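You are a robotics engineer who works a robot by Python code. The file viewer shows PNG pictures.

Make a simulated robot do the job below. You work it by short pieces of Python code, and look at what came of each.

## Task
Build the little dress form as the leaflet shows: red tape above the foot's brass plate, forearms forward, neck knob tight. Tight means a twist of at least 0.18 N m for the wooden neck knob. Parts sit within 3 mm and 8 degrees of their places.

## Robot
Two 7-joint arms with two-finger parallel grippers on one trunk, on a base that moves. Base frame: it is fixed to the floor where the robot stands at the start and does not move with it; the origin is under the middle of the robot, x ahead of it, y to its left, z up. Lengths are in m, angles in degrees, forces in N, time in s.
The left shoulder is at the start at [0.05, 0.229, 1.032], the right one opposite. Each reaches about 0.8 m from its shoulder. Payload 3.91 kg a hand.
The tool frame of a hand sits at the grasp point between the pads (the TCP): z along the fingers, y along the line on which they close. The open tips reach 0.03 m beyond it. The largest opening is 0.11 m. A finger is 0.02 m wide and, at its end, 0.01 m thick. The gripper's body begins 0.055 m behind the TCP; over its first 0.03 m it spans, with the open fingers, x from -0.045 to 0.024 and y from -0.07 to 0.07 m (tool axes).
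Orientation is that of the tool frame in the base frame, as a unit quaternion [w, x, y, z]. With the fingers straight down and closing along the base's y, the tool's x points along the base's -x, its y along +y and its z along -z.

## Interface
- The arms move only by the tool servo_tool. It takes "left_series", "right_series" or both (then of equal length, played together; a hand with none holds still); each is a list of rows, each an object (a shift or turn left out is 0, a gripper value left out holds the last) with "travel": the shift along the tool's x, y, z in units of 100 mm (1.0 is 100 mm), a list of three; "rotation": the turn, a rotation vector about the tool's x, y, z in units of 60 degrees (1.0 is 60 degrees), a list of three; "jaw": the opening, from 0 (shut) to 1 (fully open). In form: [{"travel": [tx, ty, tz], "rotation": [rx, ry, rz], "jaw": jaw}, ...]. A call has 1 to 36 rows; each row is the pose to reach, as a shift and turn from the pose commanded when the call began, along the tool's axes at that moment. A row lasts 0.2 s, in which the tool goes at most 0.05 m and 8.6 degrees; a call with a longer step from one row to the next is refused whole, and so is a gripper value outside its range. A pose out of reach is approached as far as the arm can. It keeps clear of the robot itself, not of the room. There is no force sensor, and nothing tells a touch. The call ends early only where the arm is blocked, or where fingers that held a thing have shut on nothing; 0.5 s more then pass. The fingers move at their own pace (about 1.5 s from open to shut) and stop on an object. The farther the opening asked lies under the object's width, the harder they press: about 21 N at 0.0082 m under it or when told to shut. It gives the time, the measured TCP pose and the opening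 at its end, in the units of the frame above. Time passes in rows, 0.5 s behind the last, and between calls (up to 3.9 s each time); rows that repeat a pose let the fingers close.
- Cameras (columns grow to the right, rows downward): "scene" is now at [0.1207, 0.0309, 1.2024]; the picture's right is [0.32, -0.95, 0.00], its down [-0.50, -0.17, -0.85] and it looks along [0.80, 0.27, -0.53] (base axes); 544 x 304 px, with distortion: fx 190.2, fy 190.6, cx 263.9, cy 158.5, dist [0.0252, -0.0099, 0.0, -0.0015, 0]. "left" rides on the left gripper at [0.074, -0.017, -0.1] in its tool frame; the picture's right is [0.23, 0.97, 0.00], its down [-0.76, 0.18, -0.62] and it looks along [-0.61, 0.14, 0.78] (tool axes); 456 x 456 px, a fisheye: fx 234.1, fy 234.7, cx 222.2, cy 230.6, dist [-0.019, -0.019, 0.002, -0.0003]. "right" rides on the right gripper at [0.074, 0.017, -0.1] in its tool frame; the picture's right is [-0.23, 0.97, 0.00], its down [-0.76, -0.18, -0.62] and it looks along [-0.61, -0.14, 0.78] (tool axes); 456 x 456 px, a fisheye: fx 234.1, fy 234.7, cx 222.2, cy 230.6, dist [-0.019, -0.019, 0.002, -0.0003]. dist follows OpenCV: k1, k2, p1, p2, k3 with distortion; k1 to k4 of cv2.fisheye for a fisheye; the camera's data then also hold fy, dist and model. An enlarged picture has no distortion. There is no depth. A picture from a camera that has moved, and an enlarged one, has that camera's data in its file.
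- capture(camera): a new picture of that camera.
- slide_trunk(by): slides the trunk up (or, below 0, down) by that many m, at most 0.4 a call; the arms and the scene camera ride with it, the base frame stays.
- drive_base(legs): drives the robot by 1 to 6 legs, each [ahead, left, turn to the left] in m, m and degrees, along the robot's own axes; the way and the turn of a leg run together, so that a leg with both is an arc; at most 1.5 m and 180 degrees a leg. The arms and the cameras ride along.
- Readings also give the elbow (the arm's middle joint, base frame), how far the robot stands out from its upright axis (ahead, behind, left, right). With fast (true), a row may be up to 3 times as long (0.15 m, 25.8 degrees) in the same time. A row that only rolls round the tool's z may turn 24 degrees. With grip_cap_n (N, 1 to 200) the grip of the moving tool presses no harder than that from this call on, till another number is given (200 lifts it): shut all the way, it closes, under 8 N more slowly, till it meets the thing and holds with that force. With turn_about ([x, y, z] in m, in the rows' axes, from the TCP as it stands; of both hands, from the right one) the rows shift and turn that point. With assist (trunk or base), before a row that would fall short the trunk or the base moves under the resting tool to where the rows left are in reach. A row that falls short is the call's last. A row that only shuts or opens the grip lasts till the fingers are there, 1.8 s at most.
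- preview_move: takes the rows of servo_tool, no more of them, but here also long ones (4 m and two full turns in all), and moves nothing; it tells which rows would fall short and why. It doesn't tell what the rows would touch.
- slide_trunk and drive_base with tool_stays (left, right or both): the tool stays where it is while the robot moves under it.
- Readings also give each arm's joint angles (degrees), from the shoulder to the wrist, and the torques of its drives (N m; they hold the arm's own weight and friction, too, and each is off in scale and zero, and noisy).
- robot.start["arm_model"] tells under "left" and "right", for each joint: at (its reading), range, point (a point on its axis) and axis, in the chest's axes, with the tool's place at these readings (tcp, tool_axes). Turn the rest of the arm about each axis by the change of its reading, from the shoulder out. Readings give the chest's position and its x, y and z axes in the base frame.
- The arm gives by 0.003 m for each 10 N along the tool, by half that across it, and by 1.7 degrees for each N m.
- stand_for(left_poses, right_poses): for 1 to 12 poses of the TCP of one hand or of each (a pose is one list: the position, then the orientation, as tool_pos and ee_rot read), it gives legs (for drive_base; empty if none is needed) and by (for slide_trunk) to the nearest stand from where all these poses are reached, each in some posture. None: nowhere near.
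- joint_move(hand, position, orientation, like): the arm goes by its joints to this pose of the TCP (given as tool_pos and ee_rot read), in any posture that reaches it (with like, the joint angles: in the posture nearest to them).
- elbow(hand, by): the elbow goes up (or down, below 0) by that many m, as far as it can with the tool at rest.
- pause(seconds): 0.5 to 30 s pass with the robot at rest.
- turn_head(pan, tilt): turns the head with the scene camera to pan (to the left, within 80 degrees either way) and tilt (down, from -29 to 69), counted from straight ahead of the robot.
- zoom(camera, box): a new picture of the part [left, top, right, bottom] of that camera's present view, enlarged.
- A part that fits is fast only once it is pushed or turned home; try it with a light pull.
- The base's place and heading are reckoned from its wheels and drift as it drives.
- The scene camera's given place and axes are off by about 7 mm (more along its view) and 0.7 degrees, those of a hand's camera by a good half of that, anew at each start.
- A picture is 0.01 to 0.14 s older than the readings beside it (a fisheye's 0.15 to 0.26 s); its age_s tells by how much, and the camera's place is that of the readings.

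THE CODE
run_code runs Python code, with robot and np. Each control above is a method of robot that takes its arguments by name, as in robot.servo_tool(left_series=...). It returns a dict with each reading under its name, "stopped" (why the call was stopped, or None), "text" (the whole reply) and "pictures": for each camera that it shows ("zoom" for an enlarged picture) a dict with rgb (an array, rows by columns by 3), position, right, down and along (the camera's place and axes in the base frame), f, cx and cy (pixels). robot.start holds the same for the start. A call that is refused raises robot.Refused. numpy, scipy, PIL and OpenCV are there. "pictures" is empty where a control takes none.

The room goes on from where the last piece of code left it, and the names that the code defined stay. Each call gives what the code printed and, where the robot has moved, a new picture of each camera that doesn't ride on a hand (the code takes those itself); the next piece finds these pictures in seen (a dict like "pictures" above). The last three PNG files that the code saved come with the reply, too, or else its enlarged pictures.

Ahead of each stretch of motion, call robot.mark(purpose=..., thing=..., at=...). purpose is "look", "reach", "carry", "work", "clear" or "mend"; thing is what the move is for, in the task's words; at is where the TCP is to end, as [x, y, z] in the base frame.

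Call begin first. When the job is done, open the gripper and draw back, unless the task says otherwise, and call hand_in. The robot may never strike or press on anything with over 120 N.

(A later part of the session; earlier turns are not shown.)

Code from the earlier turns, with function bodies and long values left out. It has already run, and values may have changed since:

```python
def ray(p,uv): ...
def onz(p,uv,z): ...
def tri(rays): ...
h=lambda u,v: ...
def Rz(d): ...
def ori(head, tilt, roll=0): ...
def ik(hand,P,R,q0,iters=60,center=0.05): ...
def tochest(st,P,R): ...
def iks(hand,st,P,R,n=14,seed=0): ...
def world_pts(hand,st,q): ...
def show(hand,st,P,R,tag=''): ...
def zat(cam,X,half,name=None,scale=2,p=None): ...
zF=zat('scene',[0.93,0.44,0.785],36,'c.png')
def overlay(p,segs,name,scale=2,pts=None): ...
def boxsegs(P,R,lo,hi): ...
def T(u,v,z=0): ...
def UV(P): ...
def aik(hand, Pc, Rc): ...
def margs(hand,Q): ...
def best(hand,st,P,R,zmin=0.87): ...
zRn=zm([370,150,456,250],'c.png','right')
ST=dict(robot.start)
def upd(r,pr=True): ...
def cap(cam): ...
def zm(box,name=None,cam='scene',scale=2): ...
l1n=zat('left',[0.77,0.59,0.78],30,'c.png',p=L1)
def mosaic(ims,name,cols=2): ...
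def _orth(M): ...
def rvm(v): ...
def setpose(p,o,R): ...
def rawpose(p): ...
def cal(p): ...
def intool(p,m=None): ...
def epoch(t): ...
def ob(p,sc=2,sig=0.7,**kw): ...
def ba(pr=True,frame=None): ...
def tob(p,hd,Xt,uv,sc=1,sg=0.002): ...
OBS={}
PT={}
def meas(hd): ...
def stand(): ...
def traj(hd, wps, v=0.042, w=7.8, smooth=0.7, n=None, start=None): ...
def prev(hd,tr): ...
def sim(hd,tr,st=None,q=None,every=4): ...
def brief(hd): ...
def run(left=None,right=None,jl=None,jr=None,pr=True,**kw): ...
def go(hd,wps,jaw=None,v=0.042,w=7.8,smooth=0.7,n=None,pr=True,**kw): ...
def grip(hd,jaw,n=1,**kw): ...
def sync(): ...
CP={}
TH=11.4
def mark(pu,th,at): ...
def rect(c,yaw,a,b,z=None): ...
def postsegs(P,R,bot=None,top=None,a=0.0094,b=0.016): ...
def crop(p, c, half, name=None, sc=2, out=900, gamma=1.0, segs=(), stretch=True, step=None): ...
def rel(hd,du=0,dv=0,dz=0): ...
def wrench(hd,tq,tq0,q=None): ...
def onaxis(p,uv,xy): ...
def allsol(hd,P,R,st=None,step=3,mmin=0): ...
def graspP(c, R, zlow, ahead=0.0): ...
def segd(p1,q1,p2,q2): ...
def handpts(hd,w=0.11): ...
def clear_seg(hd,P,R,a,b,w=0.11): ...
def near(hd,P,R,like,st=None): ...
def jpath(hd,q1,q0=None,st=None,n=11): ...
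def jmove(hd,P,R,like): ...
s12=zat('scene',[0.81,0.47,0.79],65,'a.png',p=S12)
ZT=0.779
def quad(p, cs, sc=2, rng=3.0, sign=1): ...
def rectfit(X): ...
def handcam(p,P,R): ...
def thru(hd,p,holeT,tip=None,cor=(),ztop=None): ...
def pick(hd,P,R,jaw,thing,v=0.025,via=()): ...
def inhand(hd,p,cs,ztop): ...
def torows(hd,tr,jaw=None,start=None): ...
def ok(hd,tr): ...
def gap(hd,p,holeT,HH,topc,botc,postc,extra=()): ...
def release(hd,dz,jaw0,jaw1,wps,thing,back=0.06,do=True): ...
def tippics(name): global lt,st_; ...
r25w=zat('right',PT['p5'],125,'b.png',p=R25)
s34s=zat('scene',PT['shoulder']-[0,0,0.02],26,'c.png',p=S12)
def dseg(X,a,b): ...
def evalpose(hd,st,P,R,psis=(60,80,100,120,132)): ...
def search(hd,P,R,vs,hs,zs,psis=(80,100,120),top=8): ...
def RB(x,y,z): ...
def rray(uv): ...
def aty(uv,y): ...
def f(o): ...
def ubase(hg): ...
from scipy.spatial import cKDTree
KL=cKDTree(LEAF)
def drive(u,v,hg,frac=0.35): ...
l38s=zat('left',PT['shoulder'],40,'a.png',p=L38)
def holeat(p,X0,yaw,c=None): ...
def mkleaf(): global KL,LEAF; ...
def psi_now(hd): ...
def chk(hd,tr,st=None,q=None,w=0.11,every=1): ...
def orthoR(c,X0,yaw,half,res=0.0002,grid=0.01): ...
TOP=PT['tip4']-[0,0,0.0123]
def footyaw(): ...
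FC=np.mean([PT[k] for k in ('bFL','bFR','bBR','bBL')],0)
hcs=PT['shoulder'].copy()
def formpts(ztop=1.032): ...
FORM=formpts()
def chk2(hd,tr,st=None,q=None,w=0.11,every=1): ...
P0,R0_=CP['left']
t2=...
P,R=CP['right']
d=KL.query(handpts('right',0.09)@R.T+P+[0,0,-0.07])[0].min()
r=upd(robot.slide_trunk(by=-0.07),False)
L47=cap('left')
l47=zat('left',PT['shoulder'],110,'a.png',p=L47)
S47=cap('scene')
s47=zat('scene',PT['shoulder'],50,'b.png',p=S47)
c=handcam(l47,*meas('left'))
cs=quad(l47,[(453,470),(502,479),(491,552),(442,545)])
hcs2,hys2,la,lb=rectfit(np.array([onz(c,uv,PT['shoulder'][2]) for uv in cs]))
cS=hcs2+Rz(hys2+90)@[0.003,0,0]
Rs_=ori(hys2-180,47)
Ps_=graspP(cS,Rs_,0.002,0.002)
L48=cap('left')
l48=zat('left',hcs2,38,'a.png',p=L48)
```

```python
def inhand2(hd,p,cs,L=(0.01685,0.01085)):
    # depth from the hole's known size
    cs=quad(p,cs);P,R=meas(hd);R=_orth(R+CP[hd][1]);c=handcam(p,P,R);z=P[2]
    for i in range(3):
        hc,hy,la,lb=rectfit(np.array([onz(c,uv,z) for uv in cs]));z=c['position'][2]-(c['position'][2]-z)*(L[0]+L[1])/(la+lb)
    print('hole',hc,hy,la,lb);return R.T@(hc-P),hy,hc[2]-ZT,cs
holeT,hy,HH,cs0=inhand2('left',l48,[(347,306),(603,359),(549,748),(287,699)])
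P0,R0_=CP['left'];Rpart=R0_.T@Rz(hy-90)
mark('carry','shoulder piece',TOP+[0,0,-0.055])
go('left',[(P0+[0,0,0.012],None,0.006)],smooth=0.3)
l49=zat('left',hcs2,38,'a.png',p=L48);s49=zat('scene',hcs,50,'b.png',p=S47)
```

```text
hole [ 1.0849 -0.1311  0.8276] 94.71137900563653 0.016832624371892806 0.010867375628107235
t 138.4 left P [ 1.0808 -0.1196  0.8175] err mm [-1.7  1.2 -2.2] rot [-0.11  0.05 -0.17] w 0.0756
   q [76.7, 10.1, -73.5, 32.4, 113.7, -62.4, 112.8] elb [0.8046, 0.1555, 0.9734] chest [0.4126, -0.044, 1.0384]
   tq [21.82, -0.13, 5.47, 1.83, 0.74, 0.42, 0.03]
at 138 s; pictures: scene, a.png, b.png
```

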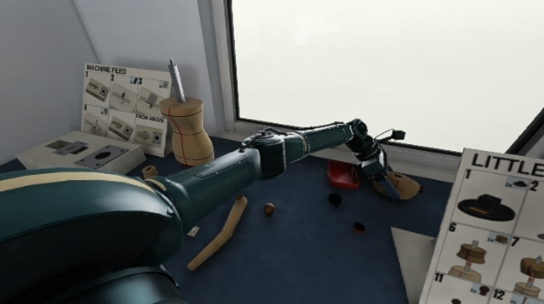

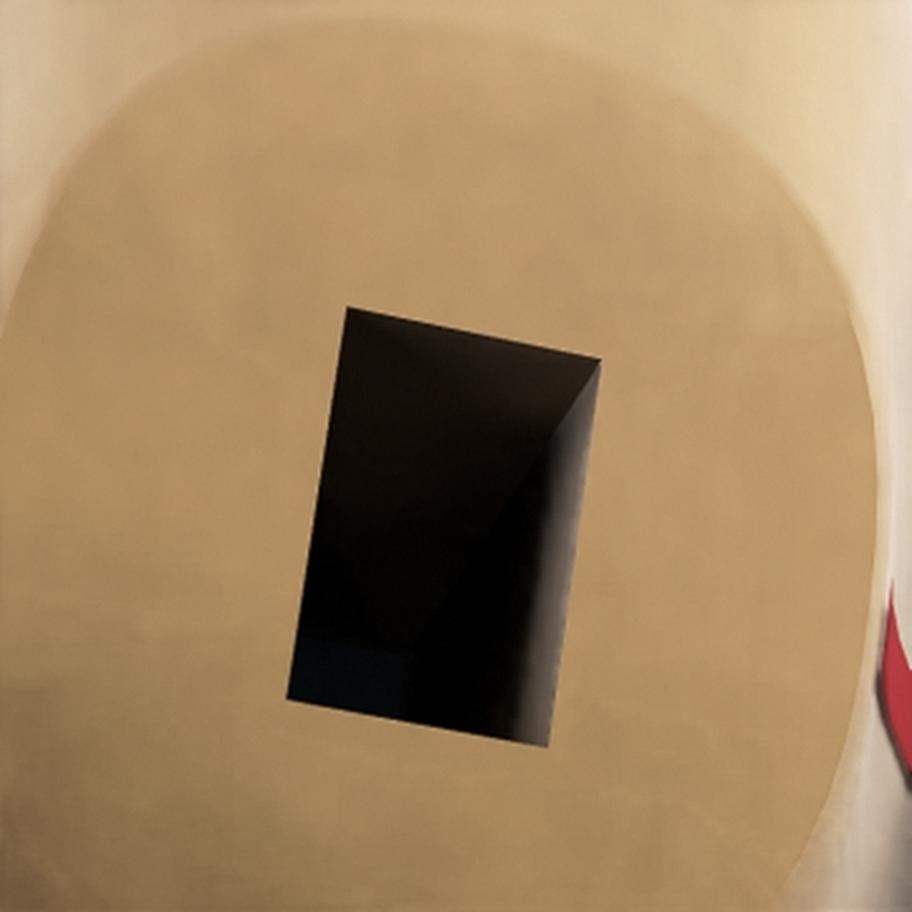

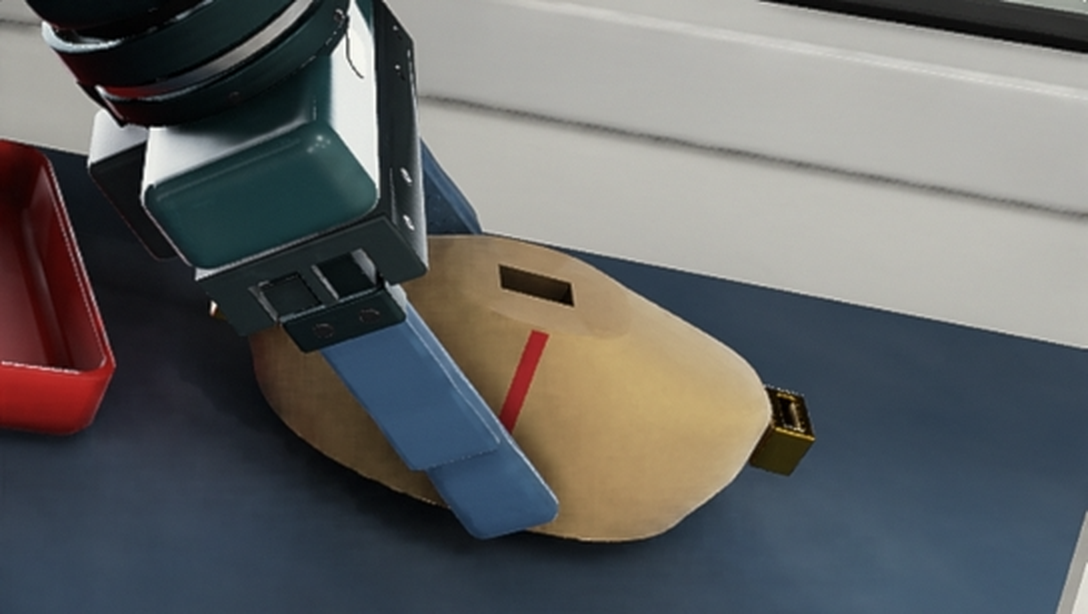

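```python
def ep(p):
    # the picture's camera, brought into the present frame by way of shared landmarks
    return cal(p)
cs=quad(l1n,[(218,338),(286,324),(326,440),(260,453)]);print('neck',rectfit(np.array([onz(cal(l1n),uv,PT['neck'][2]) for uv in cs])),UV(PT['neck']))
cs=quad(r25w,[(218,189),(248,170),(270,211),(238,231)]);print('collar',rectfit(np.array([onz(cal(r25w),uv,PT['collar'][2]) for uv in cs])),UV(PT['collar']))
print('box corner',UV(tri([ray(cal(zRn),h(748,597)),ray(cal(l1n),h(809,858))])[0]))
def g(hd,s_,P,R):
    o=evalpose(hd,s_,P,R,(68,88,108));return 'x' if o is None else str(o[:,0].round())
tasks={'sh':('left',TOP+[0,0,0.05],ori(-79,47)),'neckL':('left',PT['neck'],ori(-70,33)),'neckLp':('left',TOP+[0,0,0.04],ori(5,33)),'neckR':('right',PT['neck'],ori(25,33)),'Rp':('right',TOP+[0,0,0.04],ori(101,35)),
'col':('right',PT['collar']+[-0.01,0,0.02],ori(5,40)),'knob':('right',TOP+[0,0,0.05],ori(101,0)),'armL':('left',TOP+T(0,0.09,-0.04),ori(-79,18)),'armR':('right',TOP+T(0,-0.09,-0.04),ori(101,18))}
print(list(tasks))
for hg in (0,-8):
  for v in (0.18,0.24,0.30):
    b=T(0.405,v);s_=(b[0],b[1],TH+hg,1.108);print(hg,v,' '.join(g(t[0],s_,t[1],t[2]) for t in tasks.values()))
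```

```text
neck (array([0.7536, 0.5626, 0.8049]), np.float64(21.414385758080144), np.float64(0.01693852671707649), np.float64(0.010895988141667642)) [0.8499 0.3953 0.8049]
collar (array([1.087 , 0.2017, 0.7859]), np.float64(10.581408614914755), np.float64(0.01662999314494585), np.float64(0.010526073693362661)) [ 1.1047 -0.0252  0.7859]
box corner [0.911  0.4851 0.8376]
['sh', 'neckL', 'neckLp', 'neckR', 'Rp', 'col', 'knob', 'armL', 'armR']
0 0.18 [33. 44. 37.] [42. 42. 30.] [ 2. 17. 32.] [ 4.  2. -1.] [26. 37. 39.] [41. 49. 36.] [-7.  1.  9.] [11. 25. 35.] [13. 27. 39.]
0 0.24 [36. 47. 42.] [40. 40. 30.] [ 1. 15. 29.] [15. 14. 10.] [24. 36. 44.] [34. 44. 37.] [-9.  1. 11.] [12. 26. 38.] [12. 26. 38.]
0 0.3 [37. 43. 43.] [40. 40. 30.] [ 2. 14. 27.] [27. 26. 21.] [23. 34. 39.] [26. 37. 38.] [-10.   1.  12.] [13. 27. 39.] [11. 25. 34.]
-8 0.18 [34. 46. 28.] [36. 36. 28.] [-2. 14. 30.] [ -6.  -7. -11.] [23. 27. 28.] [33. 34. 33.] [-4.  1.  2.] [11. 26. 26.] [14. 26. 36.]
-8 0.24 [36. 49. 36.] [33. 33. 27.] [-3. 12. 27.] [7. 5. 1.] [24. 34. 37.] [29. 38. 37.] [-7.  1.  9.] [12. 27. 34.] [12. 25. 36.]
-8 0.3 [38. 51. 42.] [33. 33. 28.] [-3. 11. 25.] [18. 17. 12.] [22. 32. 41.] [30. 38. 38.] [-9.  1. 10.] [13. 27. 40.] [11. 24. 35.]
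at 138 s; pictures: none, as the robot has not moved
```

```python
r=upd(robot.slide_trunk(by=0.07),False);sync();assert not r['stopped']
tr=traj('left',[(Ps_+T(-0.005,0.015,0.14),None),(T(0.92,-0.255,1.14),None),(T(0.83,-0.14,1.20),None)],v=0.036);ok('left',tr);q=chk2('left',tr,every=2,w=0.076)
run(left=tr)
assert ST['left_grip_width']>0.07
drive(0.402,0.28,-2)
r=upd(robot.turn_head(pan=-8,tilt=36),False)
S50=cap('scene');L50=cap('left');s50f=zat('scene',FC+T(0,0.04,0.0),75,'a.png',p=S50);s50t=zat('scene',TOP,30,None,p=S50);l50=zat('left',[0.95,0.1,0.8],70,None,p=L50);l50t=zat('left',TOP,30,None,p=L50);l50h=zat('left',hcs2,38,None,p=L48)
mosaic([s50t,l50,l50t,l50h],'c.png')
```

```text
left 14 rows: every row is in reach
0 [ 1.035 -0.328  0.899] [ 78.  12. -75.  36. 115. -62. 115.] e 0.0 elb [0.82 0.   1.05] arm 0.124 hand 0.341 leaf 0.131
2 [ 1.023 -0.312  0.964] [ 82.  20. -74.  50. 113. -64. 126.] e 0.0 elb [0.83 0.04 1.07] arm 0.087 hand 0.328 leaf 0.11
4 [ 0.988 -0.293  1.024] [ 86.  28. -74.  67. 111. -65. 138.] e 0.0 elb [0.84 0.09 1.09] arm 0.058 hand 0.316 leaf 0.082
6 [ 0.953 -0.273  1.083] [ 91.  33. -72.  78. 112. -68. 147.] e 0.0 elb [0.83 0.12 1.12] arm 0.056 hand 0.32 leaf 0.058
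8 [ 0.918 -0.25   1.139] [ 97.  38. -71.  85. 114. -71. 155.] e 0.0 elb [0.83 0.14 1.15] arm 0.054 hand 0.323 leaf 0.096
10 [ 0.877 -0.2    1.169] [100.  47. -69.  97. 118. -73. 160.] e 0.0 elb [0.81 0.19 1.16] arm 0.035 hand 0.291 leaf 0.153
12 [ 0.837 -0.149  1.195] [104.  55. -66. 105. 124. -76. 163.] e 0.0 elb [0.79 0.23 1.16] arm 0.048 hand 0.271 leaf 0.2
13 [ 0.83 -0.14  1.2 ] [106.  57. -66. 107. 125. -77. 164.] e 0.0 elb [0.78 0.24 1.16] arm 0.054 hand 0.269 leaf 0.209
t 142.9 left P [0.8415 0.029  1.2014] err mm [0.2 2.2 1.4] rot [-0.  0.  0.] w 0.0756
   q [105.6, 57.3, -66.1, 106.3, 125.4, -77.0, 163.8] elb [0.7134, 0.3928, 1.1637] chest [0.414, -0.0451, 1.108]
   tq [12.38, -1.75, 7.55, -1.25, 0.21, 0.89, 0.0]
t 147.4 base [0.3968 0.2827 0.    ] -1.5999999999999996
at 149 s; pictures: scene, a.png, c.png
```

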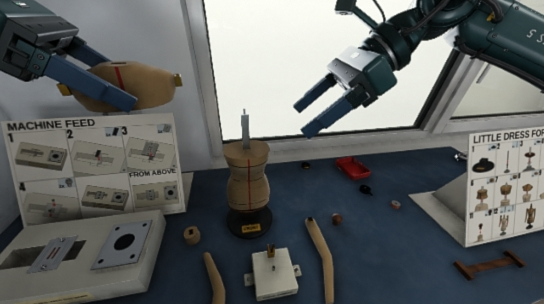

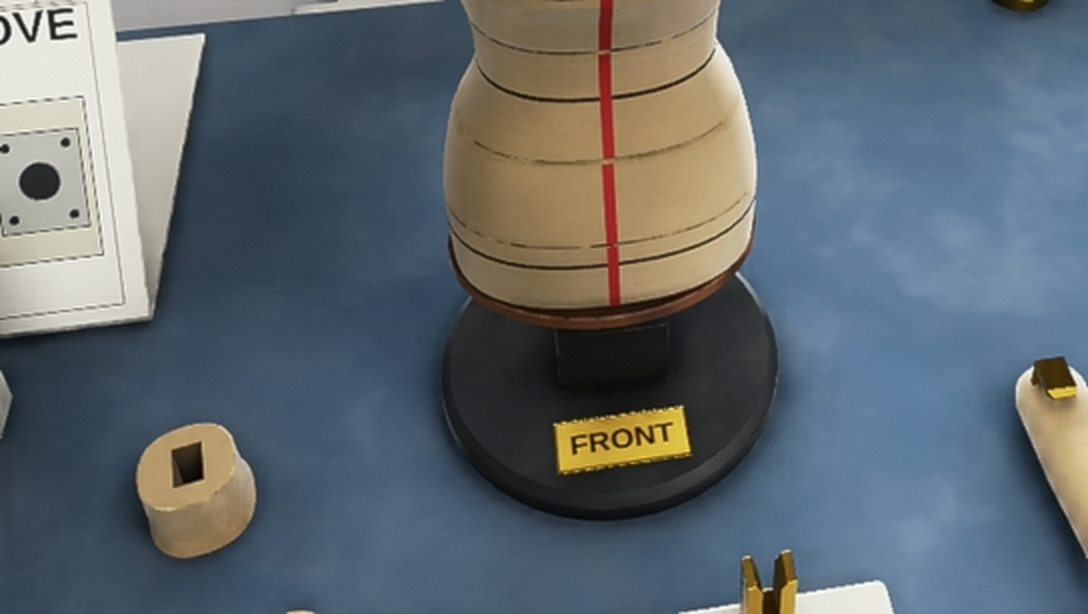

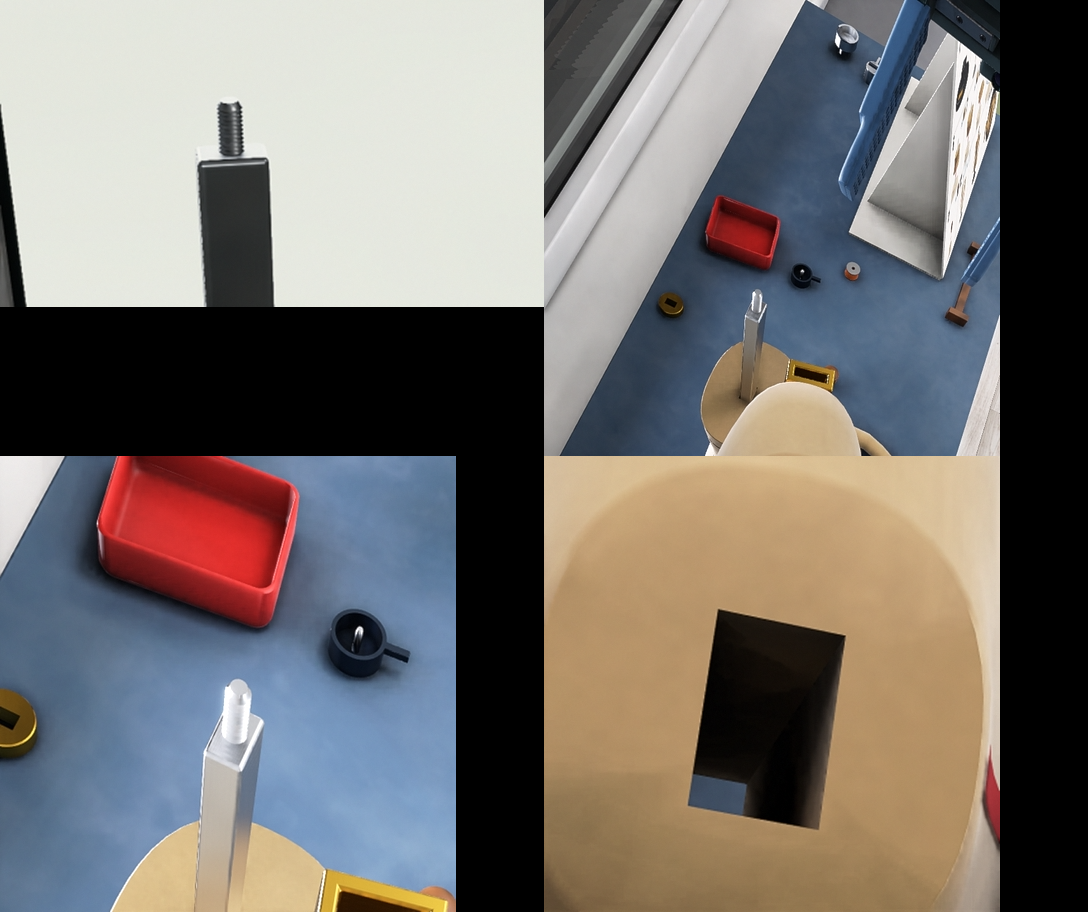

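```python
for k in [k for k in OBS if k[1]=='hFR']: del OBS[k]
ob(s50f,pFL=(557,476),pFR=(693,456),pBR=(684,405),pBL=(553,423),neck=(187.5,464),feed=(150,320));ob(s50t,1,tip5=(229,99));ob(l50t,1,tip5=(238.5,686.5-456))
ob(l50,1,collar=(670.5-544,302.5),bobbin=(853-544,268.5),leafB=(849-544,232))
ba();print(UV(PT['tip5']));TOP=PT['tip5']-[0,0,0.0123]
FY=footyaw();FC=np.mean([PT[k] for k in ('bFL','bFR','bBR','bBL')],0);POST=(FC,FC+[0,0,0.305]);print(FY,UV(FC));FORM=formpts();mkleaf()
Rp=Rz(FY)@Rpart.T;Pp=TOP+T(0,0,0.0123+HH+0.002)-Rp@holeT
trL=traj('left',[(Pp+[0,0,0.014],Rp,0.025),(Pp,Rp,0.01)]);ok('left',trL)
trR=traj('right',[(T(0.78,0.05,1.02),ori(60,40))]);ok('right',trR)
mark('carry','shoulder piece',Pp-[0,0,0.098])
run(left=trL,right=trR,jr=0.06)
l51=zat('left',hcs2,38,'a.png',p=L48);s51=zat('scene',TOP+[0,0,0.02],55,None,p=S50)
P,R=meas('left');overlay(cal(s51),[rect(P+R@holeT,FY+90,0.01685,0.01085),(rect(TOP,FY+90,0.016,0.01),(0,255,0))],'b.png')
```

```text
scene [1.2508 1.8081 1.5382] [-0.0169  0.4426 -0.6705]
left [-0.6196 -1.0425  0.8015] [-0.4193 -0.0222  0.5456]
right [-4.1361 -3.4789  1.7914] [-0.1053 -0.2057  0.1662]
epochs [[-0.0021 -0.0016  0.0011]
 [ 0.0015  0.0014 -0.0002]
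 [ 0.0019 -0.0017 -0.0016]
 [ 0.0046 -0.0076 -0.0059]
 [ 0.0027 -0.0056 -0.002 ]
 [-0.     -0.     -0.    ]] finger [-0.0002 -0.0011] rms 0.774916102471975
bad [('right', 'right', 6.6, np.float64(3.3)), ('right', 'right', 10.4, np.float64(3.3))]
[0.8849 0.2392 1.1269]
11.371583235458331 [0.8859 0.2392 0.8235]
left 11 rows: every row is in reach
right 6 rows: every row is in reach
t 151.5 left P [0.814  0.4206 1.1579] err mm [-0.1 -1.5 -0.1] rot [-0.03  0.26  0.17] w 0.0756
   q [100.7, 27.1, -72.2, 84.6, 119.1, -71.0, 153.5] elb [0.5984, 0.7595, 1.1654] chest [0.334, 0.3556, 1.1073]
   tq [17.09, 0.07, 8.83, -0.16, 0.37, 0.9, 0.0]
t 151.5 right P [0.7547 0.2036 1.021 ] err mm [-0.   0.4  1. ] rot [-0.09 -0.23  0.25] w 0.0597
   q [108.2, 81.9, -95.9, 132.6, -80.6, 57.1, 0.7] elb [0.533, -0.1509, 1.1247] chest [0.334, 0.3556, 1.1073]
   tq [6.09, -0.85, 5.1, -0.98, 0.09, -0.67, 0.03]
at 151 s; pictures: scene, a.png, b.png
```

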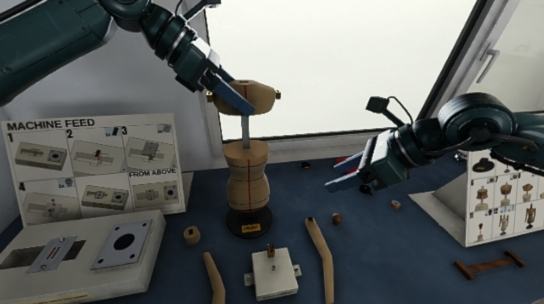

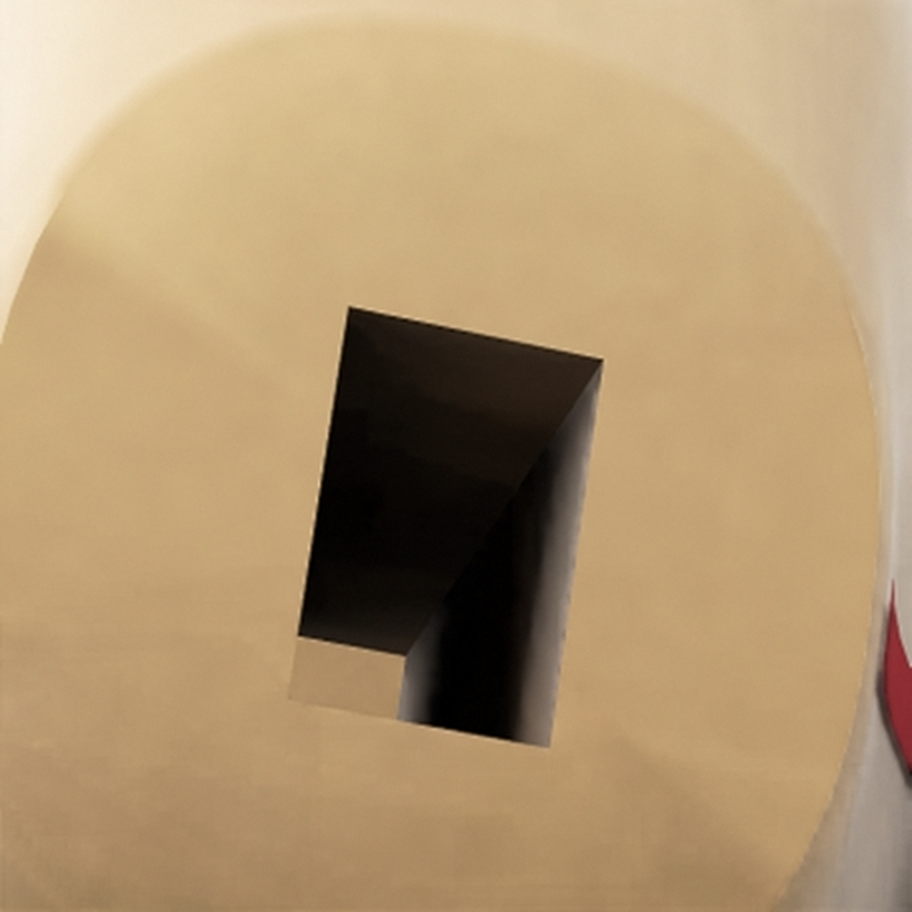

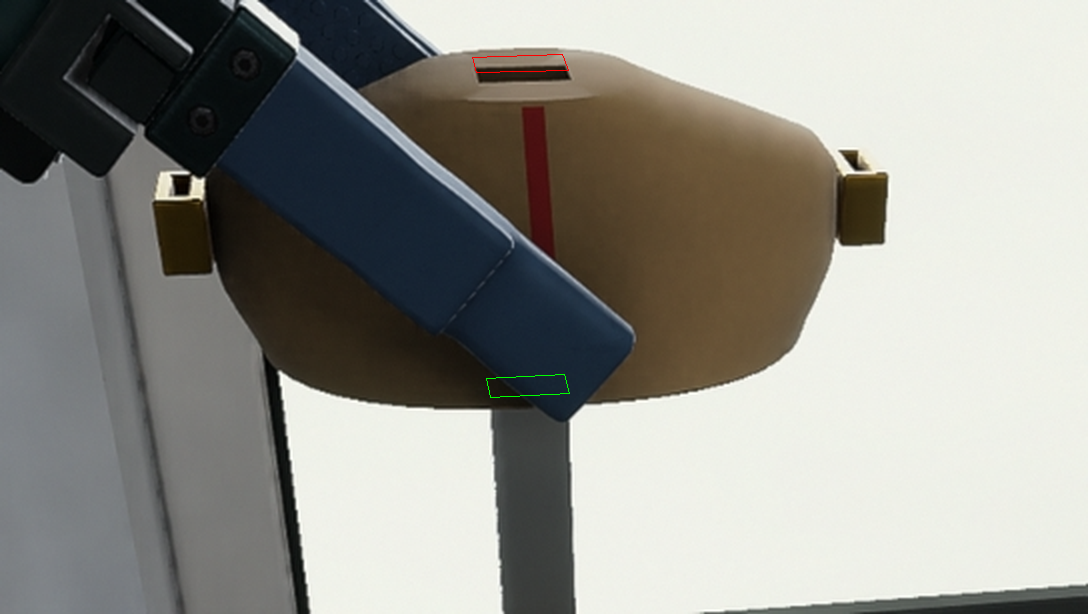

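```python
go('left',[(rel('left',0.2,1.0,-1),None,0.004),(rel('left',0.2,1.0,-11),None,0.006)],smooth=0.3)
l52=zat('left',hcs2,38,'a.png',p=L48)
```

```text
t 152.4 left P [0.8137 0.422  1.1462] err mm [-0.4 -1.1 -0.8] rot [-0.1   0.18  0.2 ] w 0.0756
   q [99.5, 28.0, -72.5, 86.0, 118.5, -70.1, 153.1] elb [0.5968, 0.7591, 1.1604] chest [0.334, 0.3557, 1.1073]
   tq [17.14, -0.15, 8.89, -0.17, 0.32, 0.91, 0.01]
at 152 s; pictures: scene, a.png
```

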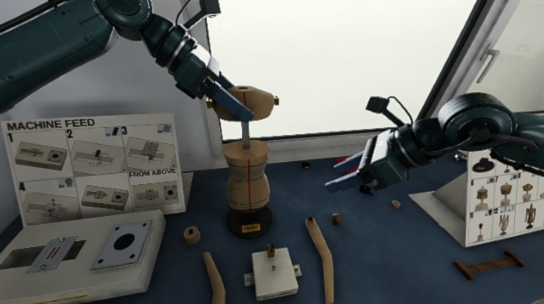

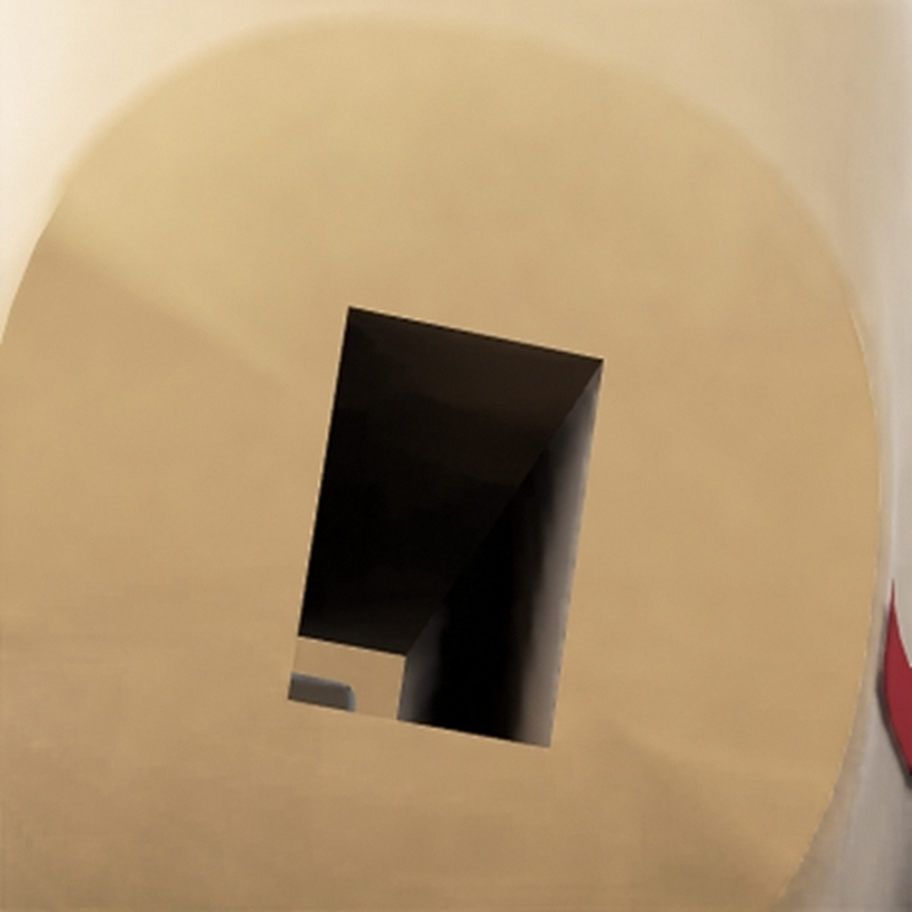

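```python
mv,hh=gap('left',l52,holeT,HH+0.001,(604,359),(406,656),(359,684))
go('left',[(rel('left',mv[0]*.85,mv[1]*.85,0),None,0.002)],smooth=0.0)
l53=zat('left',hcs2,38,'a.png',p=L48)
```

```text
top corner [-5.5518 -8.657   0.    ] bottom-top [ -0.3468  -0.5664 -49.5532] post-bottom [ 2.3719  1.8182 -1.5093]
move [1.8219 1.2682] height 1.5093231032898835
t 153.0 left P [0.8138 0.4232 1.1466] err mm [-1.6 -1.3 -0.4] rot [-0.1   0.18  0.2 ] w 0.0756
   q [99.5, 27.9, -72.4, 85.6, 118.6, -70.3, 152.9] elb [0.5976, 0.7594, 1.1628] chest [0.3339, 0.3556, 1.1073]
   tq [17.37, -0.63, 8.65, -0.21, 0.27, 0.96, 0.03]
at 153 s; pictures: scene, a.png
```

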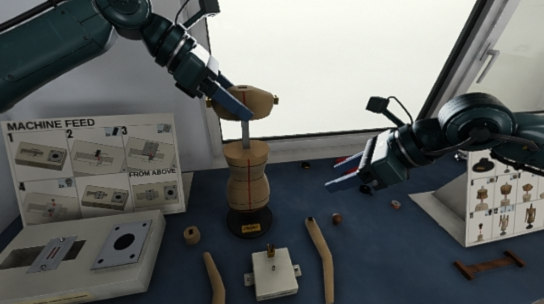

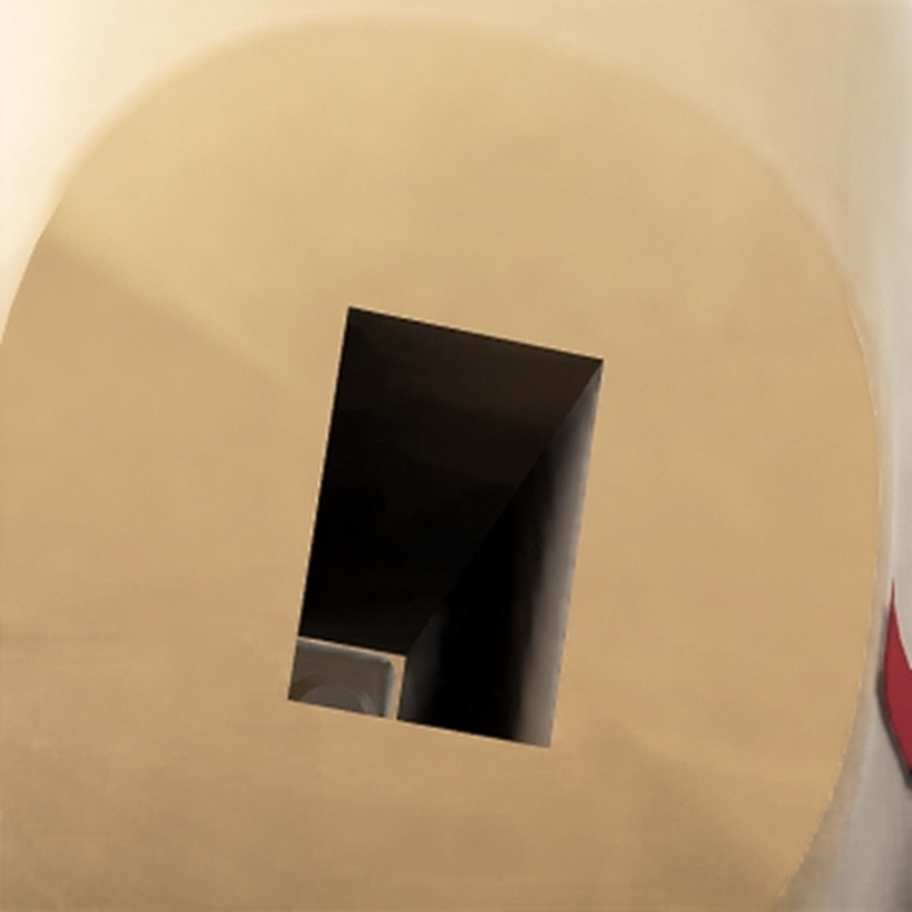

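```python
mv,hh=gap('left',l53,holeT,HH+0.001,(604,359),(406,656),(398,659))
tqa=ST['left_joint torques']
go('left',[(rel('left',mv[0]*.5,mv[1]*.5,-0.5),None,0.001),(rel('left',mv[0]*.5,mv[1]*.5,-6),None,0.003)],smooth=0.2)
print(wrench('left',ST['left_joint torques'],tqa))
l54=zat('left',hcs2,38,'a.png',p=L48)
```

```text
top corner [-5.5518 -8.657   0.    ] bottom-top [ -0.3468  -0.5664 -49.5532] post-bottom [ 0.199  -0.2868 -1.9093]
move [-0.351  -0.8368] height 1.9093231032898395
t 153.9 left P [0.813  0.4229 1.1402] err mm [-2.3 -1.1 -0.8] rot [-0.1   0.18  0.2 ] w 0.0756
   q [98.8, 28.1, -72.7, 86.3, 118.1, -69.6, 152.9] elb [0.5975, 0.7643, 1.1532] chest [0.3333, 0.3558, 1.1074]
   tq [16.94, -0.12, 8.59, 0.05, 0.32, 1.0, 0.01]
[-0.0867 -0.1167 -0.0013]
at 154 s; pictures: scene, a.png
```

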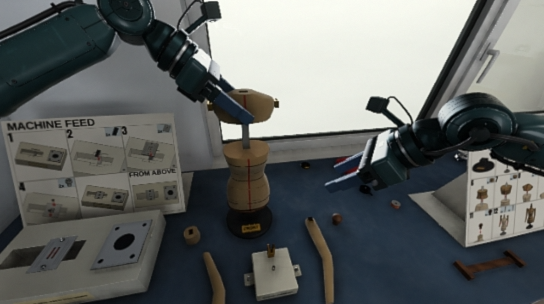

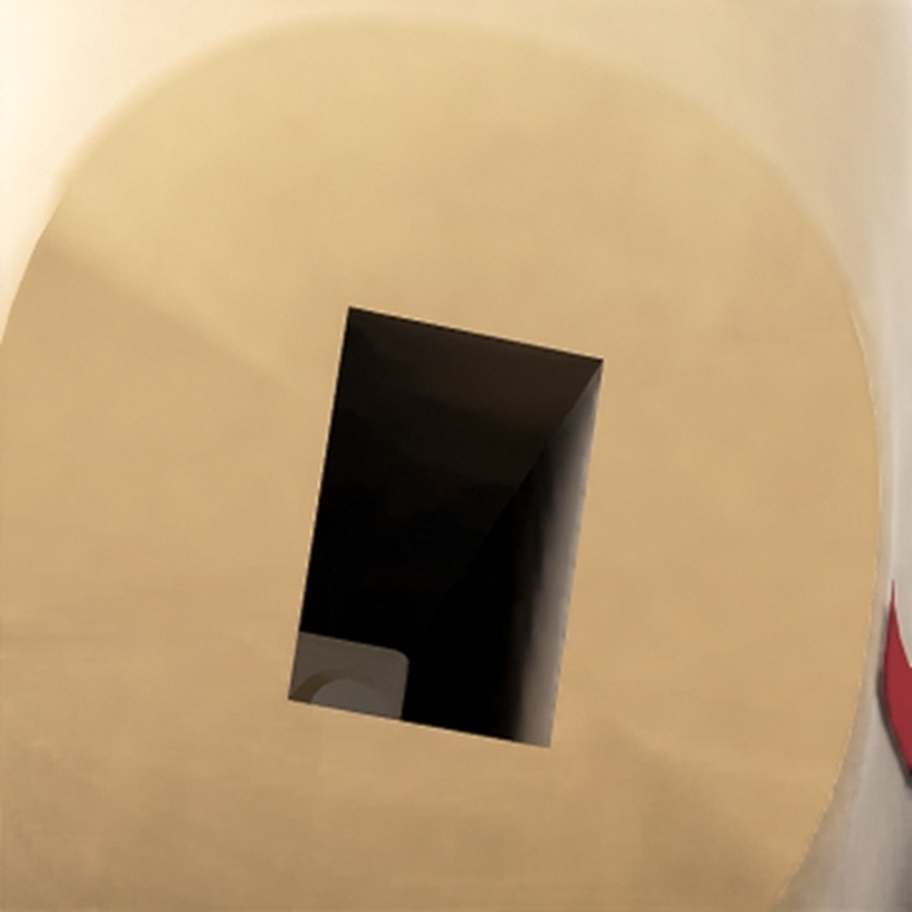

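```python
tqa=ST['left_joint torques']
go('left',[(rel('left',0,0,-68),None,0.016),(rel('left',0,0,-78.5),None,0.005)],smooth=0.6)
s55=zat('scene',TOP-[0,0,0.06],60,'a.png',p=S50);l55=zat('left',hcs2,38,'b.png',p=L48)
```

```text
t 155.9 left P [0.814  0.4233 1.0615] err mm [-1.3 -0.7 -1. ] rot [0.08 0.16 0.13] w 0.0756
   q [91.0, 31.0, -76.4, 92.3, 113.3, -62.1, 150.6] elb [0.5898, 0.776, 1.1174] chest [0.3334, 0.3543, 1.1083]
   tq [16.3, -0.48, 9.02, 0.26, 0.21, 0.8, 0.11]
at 156 s; pictures: scene, a.png, b.png
```

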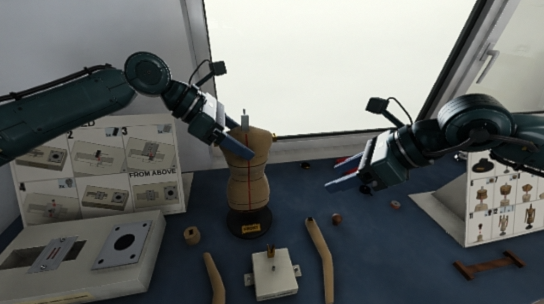

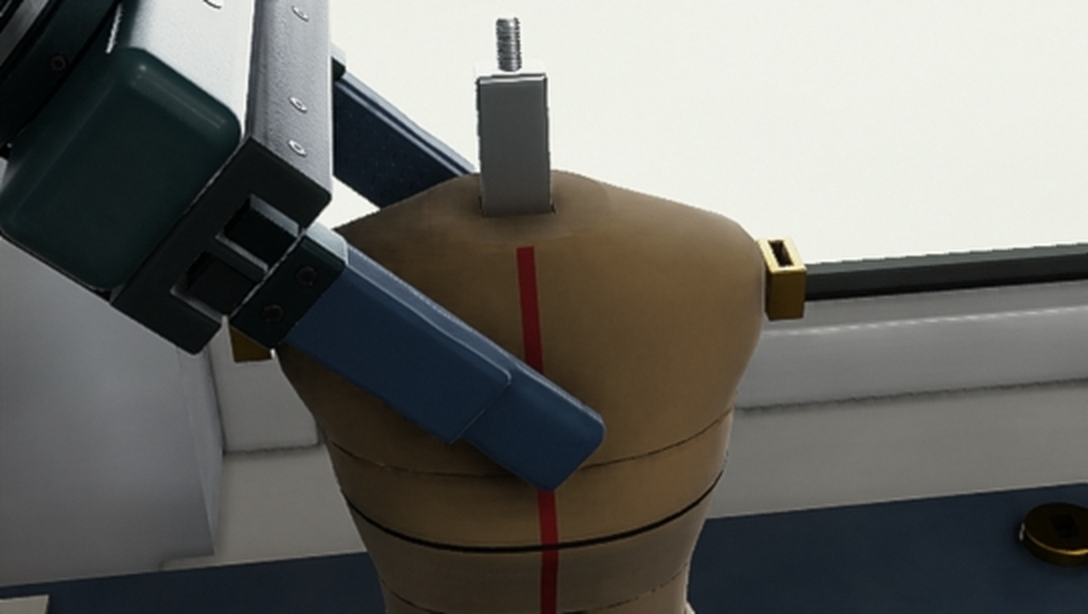

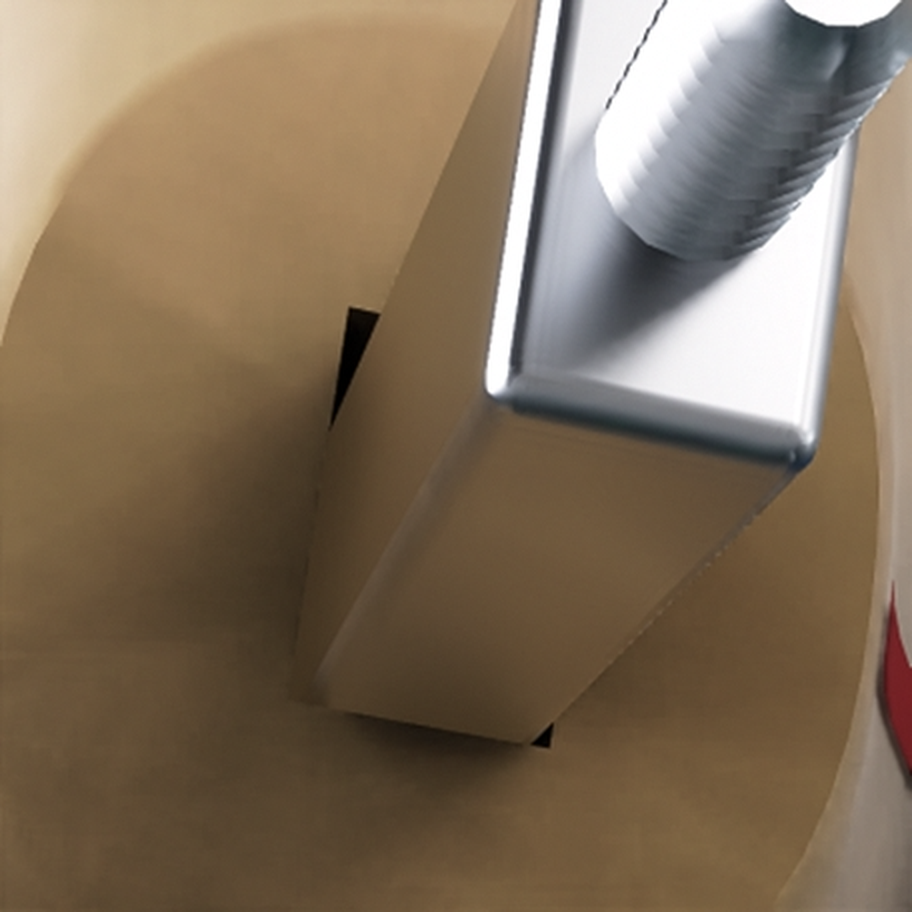

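```python
def formpts2():
    X=list(formpts(1.06));X+=[FC*[1,1,0]+T(a,b,z) for a in (-.008,.008) for b in (-.07,.07) for z in (1.045,1.06)]
    a=np.linspace(0,2*np.pi,20);X+=[FC*[1,1,0]+T(.075*np.cos(t),.075*np.sin(t),0.792) for t in a]
    return np.array(X)
FORM=formpts2()
ARB=tri([ray(cal(s50f),h(787,552)),ray(cal(s12),h(921,391)),ray(cal(zF),h(470,488))])[0];print('arbor top',UV(ARB))
s55n=zat('scene',PT['neck'],25,None,p=S50);(hcn,hyn,la,lb),cs=holeat(s55n,PT['neck'],21.4);print(hcn,hyn,la,lb)
hyn=21.4;Rn=ori(hyn,33);Pn=graspP(PT['neck'],Rn,0.007,0.002)
trR=traj('right',[(T(0.73,0.20,0.98),ori(35,35)),(T(0.76,0.36,0.93),Rn),(Pn+T(-0.005,0,0.05),Rn,0.03)]);prev('right',trR+[(Pn,Rn)]);q=chk2('right',trR+[(Pn,Rn)],w=0.06)
P0,R0_=CP['left'];Prel=P0-[0,0,0.001]
t2=traj('left',[(Prel-R0_[:,2]*0.07,R0_,0.03),(T(0.87,0.49,1.14),ori(-76,72))],start=(Prel,R0_));prev('left',t2)
```

```text
arbor top [0.7551 0.1959 0.8471]
[0.7521 0.5604 0.8034] 21.819466654233057 0.01683927565397674 0.010892186073876941
right 15 rows: right hand would fall short: row 3, 4, 5 (row 3: joint 4 at its end (1 is at the shoulder); short by 0.006 m and 1.0 degrees; another posture of the arm reaches the last pose; with assist the robot looks for a place from which the rows are in reach)
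0 [0.776 0.062 1.017] [107.  80. -96. 135. -85.  57.   8.] e 0.0 elb [ 0.5  -0.25  1.13] arm 0.243 hand 0.126 leaf 0.289
1 [0.765 0.095 1.008] [107.  74. -96. 141. -96.  58.  28.] e 0.0 elb [ 0.53 -0.25  1.14] arm 0.226 hand 0.109 leaf 0.326
2 [0.753 0.131 0.998] [ 106.   64.  -95.  142. -104.   63.   47.] e 0.015 elb [ 0.58 -0.22  1.15] arm 0.2 hand 0.099 leaf 0.368
3 [0.741 0.166 0.989] [ 104.   51.  -94.  142. -110.   70.   66.] e 0.025 elb [ 0.64 -0.18  1.16] arm 0.18 hand 0.088 leaf 0.41
4 [0.734 0.202 0.979] [ 103.   38.  -94.  142. -115.   78.   83.] e 0.016 elb [ 0.68 -0.13  1.16] arm 0.175 hand 0.082 leaf 0.45
5 [0.737 0.239 0.968] [ 102.   28.  -96.  140. -118.   82.   93.] e 0.0 elb [ 0.71 -0.09  1.16] arm 0.171 hand 0.069 leaf 0.486
6 [0.744 0.275 0.957] [ 101.   19.  -97.  133. -119.   84.   99.] e 0.0 elb [ 0.73 -0.04  1.16] arm 0.151 hand 0.061 leaf 0.521
7 [0.751 0.311 0.945] [ 100.   10.  -98.  126. -119.   86.  103.] e 0.0 elb [0.74 0.01 1.16] arm 0.131 hand 0.061 leaf 0.557
8 [0.759 0.346 0.933] [  99.    3.  -99.  118. -119.   86.  105.] e 0.0 elb [0.75 0.05 1.15] arm 0.113 hand 0.07 leaf 0.592
9 [0.773 0.367 0.919] [  97.   -1. -101.  111. -120.   84.  104.] e 0.0 elb [0.75 0.07 1.14] arm 0.099 hand 0.07 leaf 0.611
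10 [0.793 0.377 0.903] [  96.   -2. -103.  106. -121.   81.  102.] e 0.0 elb [0.75 0.07 1.13] arm 0.084 hand 0.064 leaf 0.618
11 [0.813 0.387 0.886] [  94.   -4. -105.  100. -123.   78.  100.] e 0.0 elb [0.75 0.08 1.12] arm 0.07 hand 0.053 leaf 0.626
12 [0.831 0.396 0.871] [  92.   -5. -106.   94. -123.   75.   97.] e 0.0 elb [0.75 0.09 1.11] arm 0.058 hand 0.048 leaf 0.634
13 [0.838 0.4   0.865] [  91.   -6. -106.   92. -124.   74.   96.] e 0.0 elb [0.75 0.09 1.11] arm 0.055 hand 0.047 leaf 0.637
14 [0.843 0.4   0.815] [  86.   -7. -111.   88. -129.   70.   97.] e 0.0 elb [0.75 0.1  1.08] arm 0.053 hand 0.043 leaf 0.637
left 9 rows: every row is in reach
at 156 s; pictures: scene, 384_zoom.png
```

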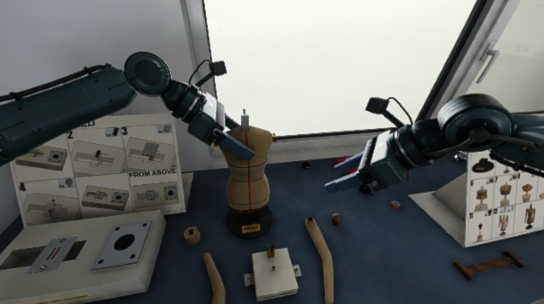

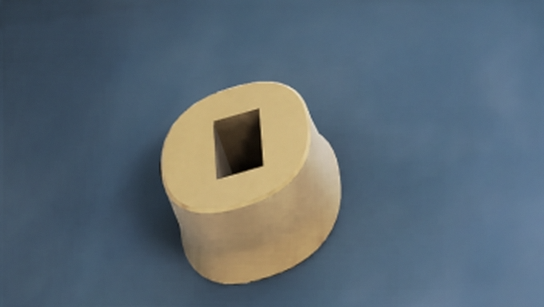

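```python
Pn=graspP(PT['neck'],Rn,0.010,0.002)
trR=traj('right',[(T(0.762,0.19,0.93),ori(42,35)),(T(0.77,0.35,0.915),Rn),(Pn+T(-0.005,0,0.045),Rn,0.03)]);ok('right',trR+[(Pn,Rn)]);q=chk2('right',trR,w=0.06,every=2)
KF=cKDTree(FORM);assert min(KF.query(handpts('right',0.06)@R.T+P)[0].min() for P,R in trR)>0.03
trL=[(Prel,R0_)]*2+t2
mark('clear','shoulder piece',t2[-1][0])
run(left=trL,jl=[0.06]+[0.10]*(len(trL)-1))
mark('reach','neck piece',Pn)
run(right=trR)
R56=cap('right');r56=zat('right',PT['neck'],60,'a.png',p=R56);L56=cap('left');l56=zat('left',TOP-[0,0,0.03],45,'b.png',p=L56);l56t=zat('left',TOP,25,None,p=L56);s56t=zat('scene',TOP,30,None,p=S50);mosaic([l56t,s56t],'c.png')
```

```text
right 14 rows: every row is in reach
0 [0.778 0.062 1.012] [107.  80. -96. 135. -85.  56.   7.] e 0.0 elb [ 0.5  -0.25  1.13] arm 0.24 hand 0.125 leaf 0.287
2 [0.77  0.127 0.971] [ 102.   65.  -99.  141. -110.   57.   42.] e 0.0 elb [ 0.58 -0.23  1.13] arm 0.189 hand 0.088 leaf 0.353
4 [0.763 0.196 0.932] [  95.   44. -100.  140. -126.   70.   73.] e 0.0 elb [ 0.67 -0.16  1.13] arm 0.148 hand 0.055 leaf 0.425
6 [0.766 0.276 0.922] [  93.   21.  -99.  130. -127.   82.   92.] e 0.0 elb [ 0.73 -0.05  1.12] arm 0.126 hand 0.038 leaf 0.512
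8 [0.775 0.349 0.911] [  92.    3.  -98.  114. -125.   87.  101.] e 0.0 elb [0.75 0.04 1.11] arm 0.095 hand 0.057 leaf 0.592
10 [0.813 0.381 0.883] [  90.   -2. -102.  101. -126.   81.   98.] e 0.0 elb [0.75 0.07 1.1 ] arm 0.068 hand 0.05 leaf 0.62
12 [0.838 0.4   0.863] [  88.   -5. -104.   92. -126.   77.   94.] e 0.0 elb [0.75 0.09 1.09] arm 0.054 hand 0.047 leaf 0.637
t 159.0 left P [0.7566 0.6505 1.1395] err mm [ 0.6 -1.8 -0.5] rot [-0.11  0.15  0.04] w 0.0997
   q [76.1, 65.1, -54.8, 93.7, 145.6, -71.2, 122.7] elb [0.4398, 0.8831, 1.0841] chest [0.3346, 0.3546, 1.1083]
   tq [12.09, 1.44, 8.4, 0.81, 0.82, 0.7, 0.08]
t 162.0 right P [0.7428 0.5579 0.8653] err mm [0.5 0.4 1.8] rot [-0.11  0.13 -0.04] w 0.0597
   q [87.2, -5.1, -102.6, 92.1, -127.1, 77.8, 93.5] elb [0.7186, 0.2345, 1.0868] chest [0.333, 0.3552, 1.1083]
   tq [11.99, 0.83, 5.79, 0.18, -0.52, -0.01, 0.09]
at 162 s; pictures: scene, a.png, b.png, c.png
```

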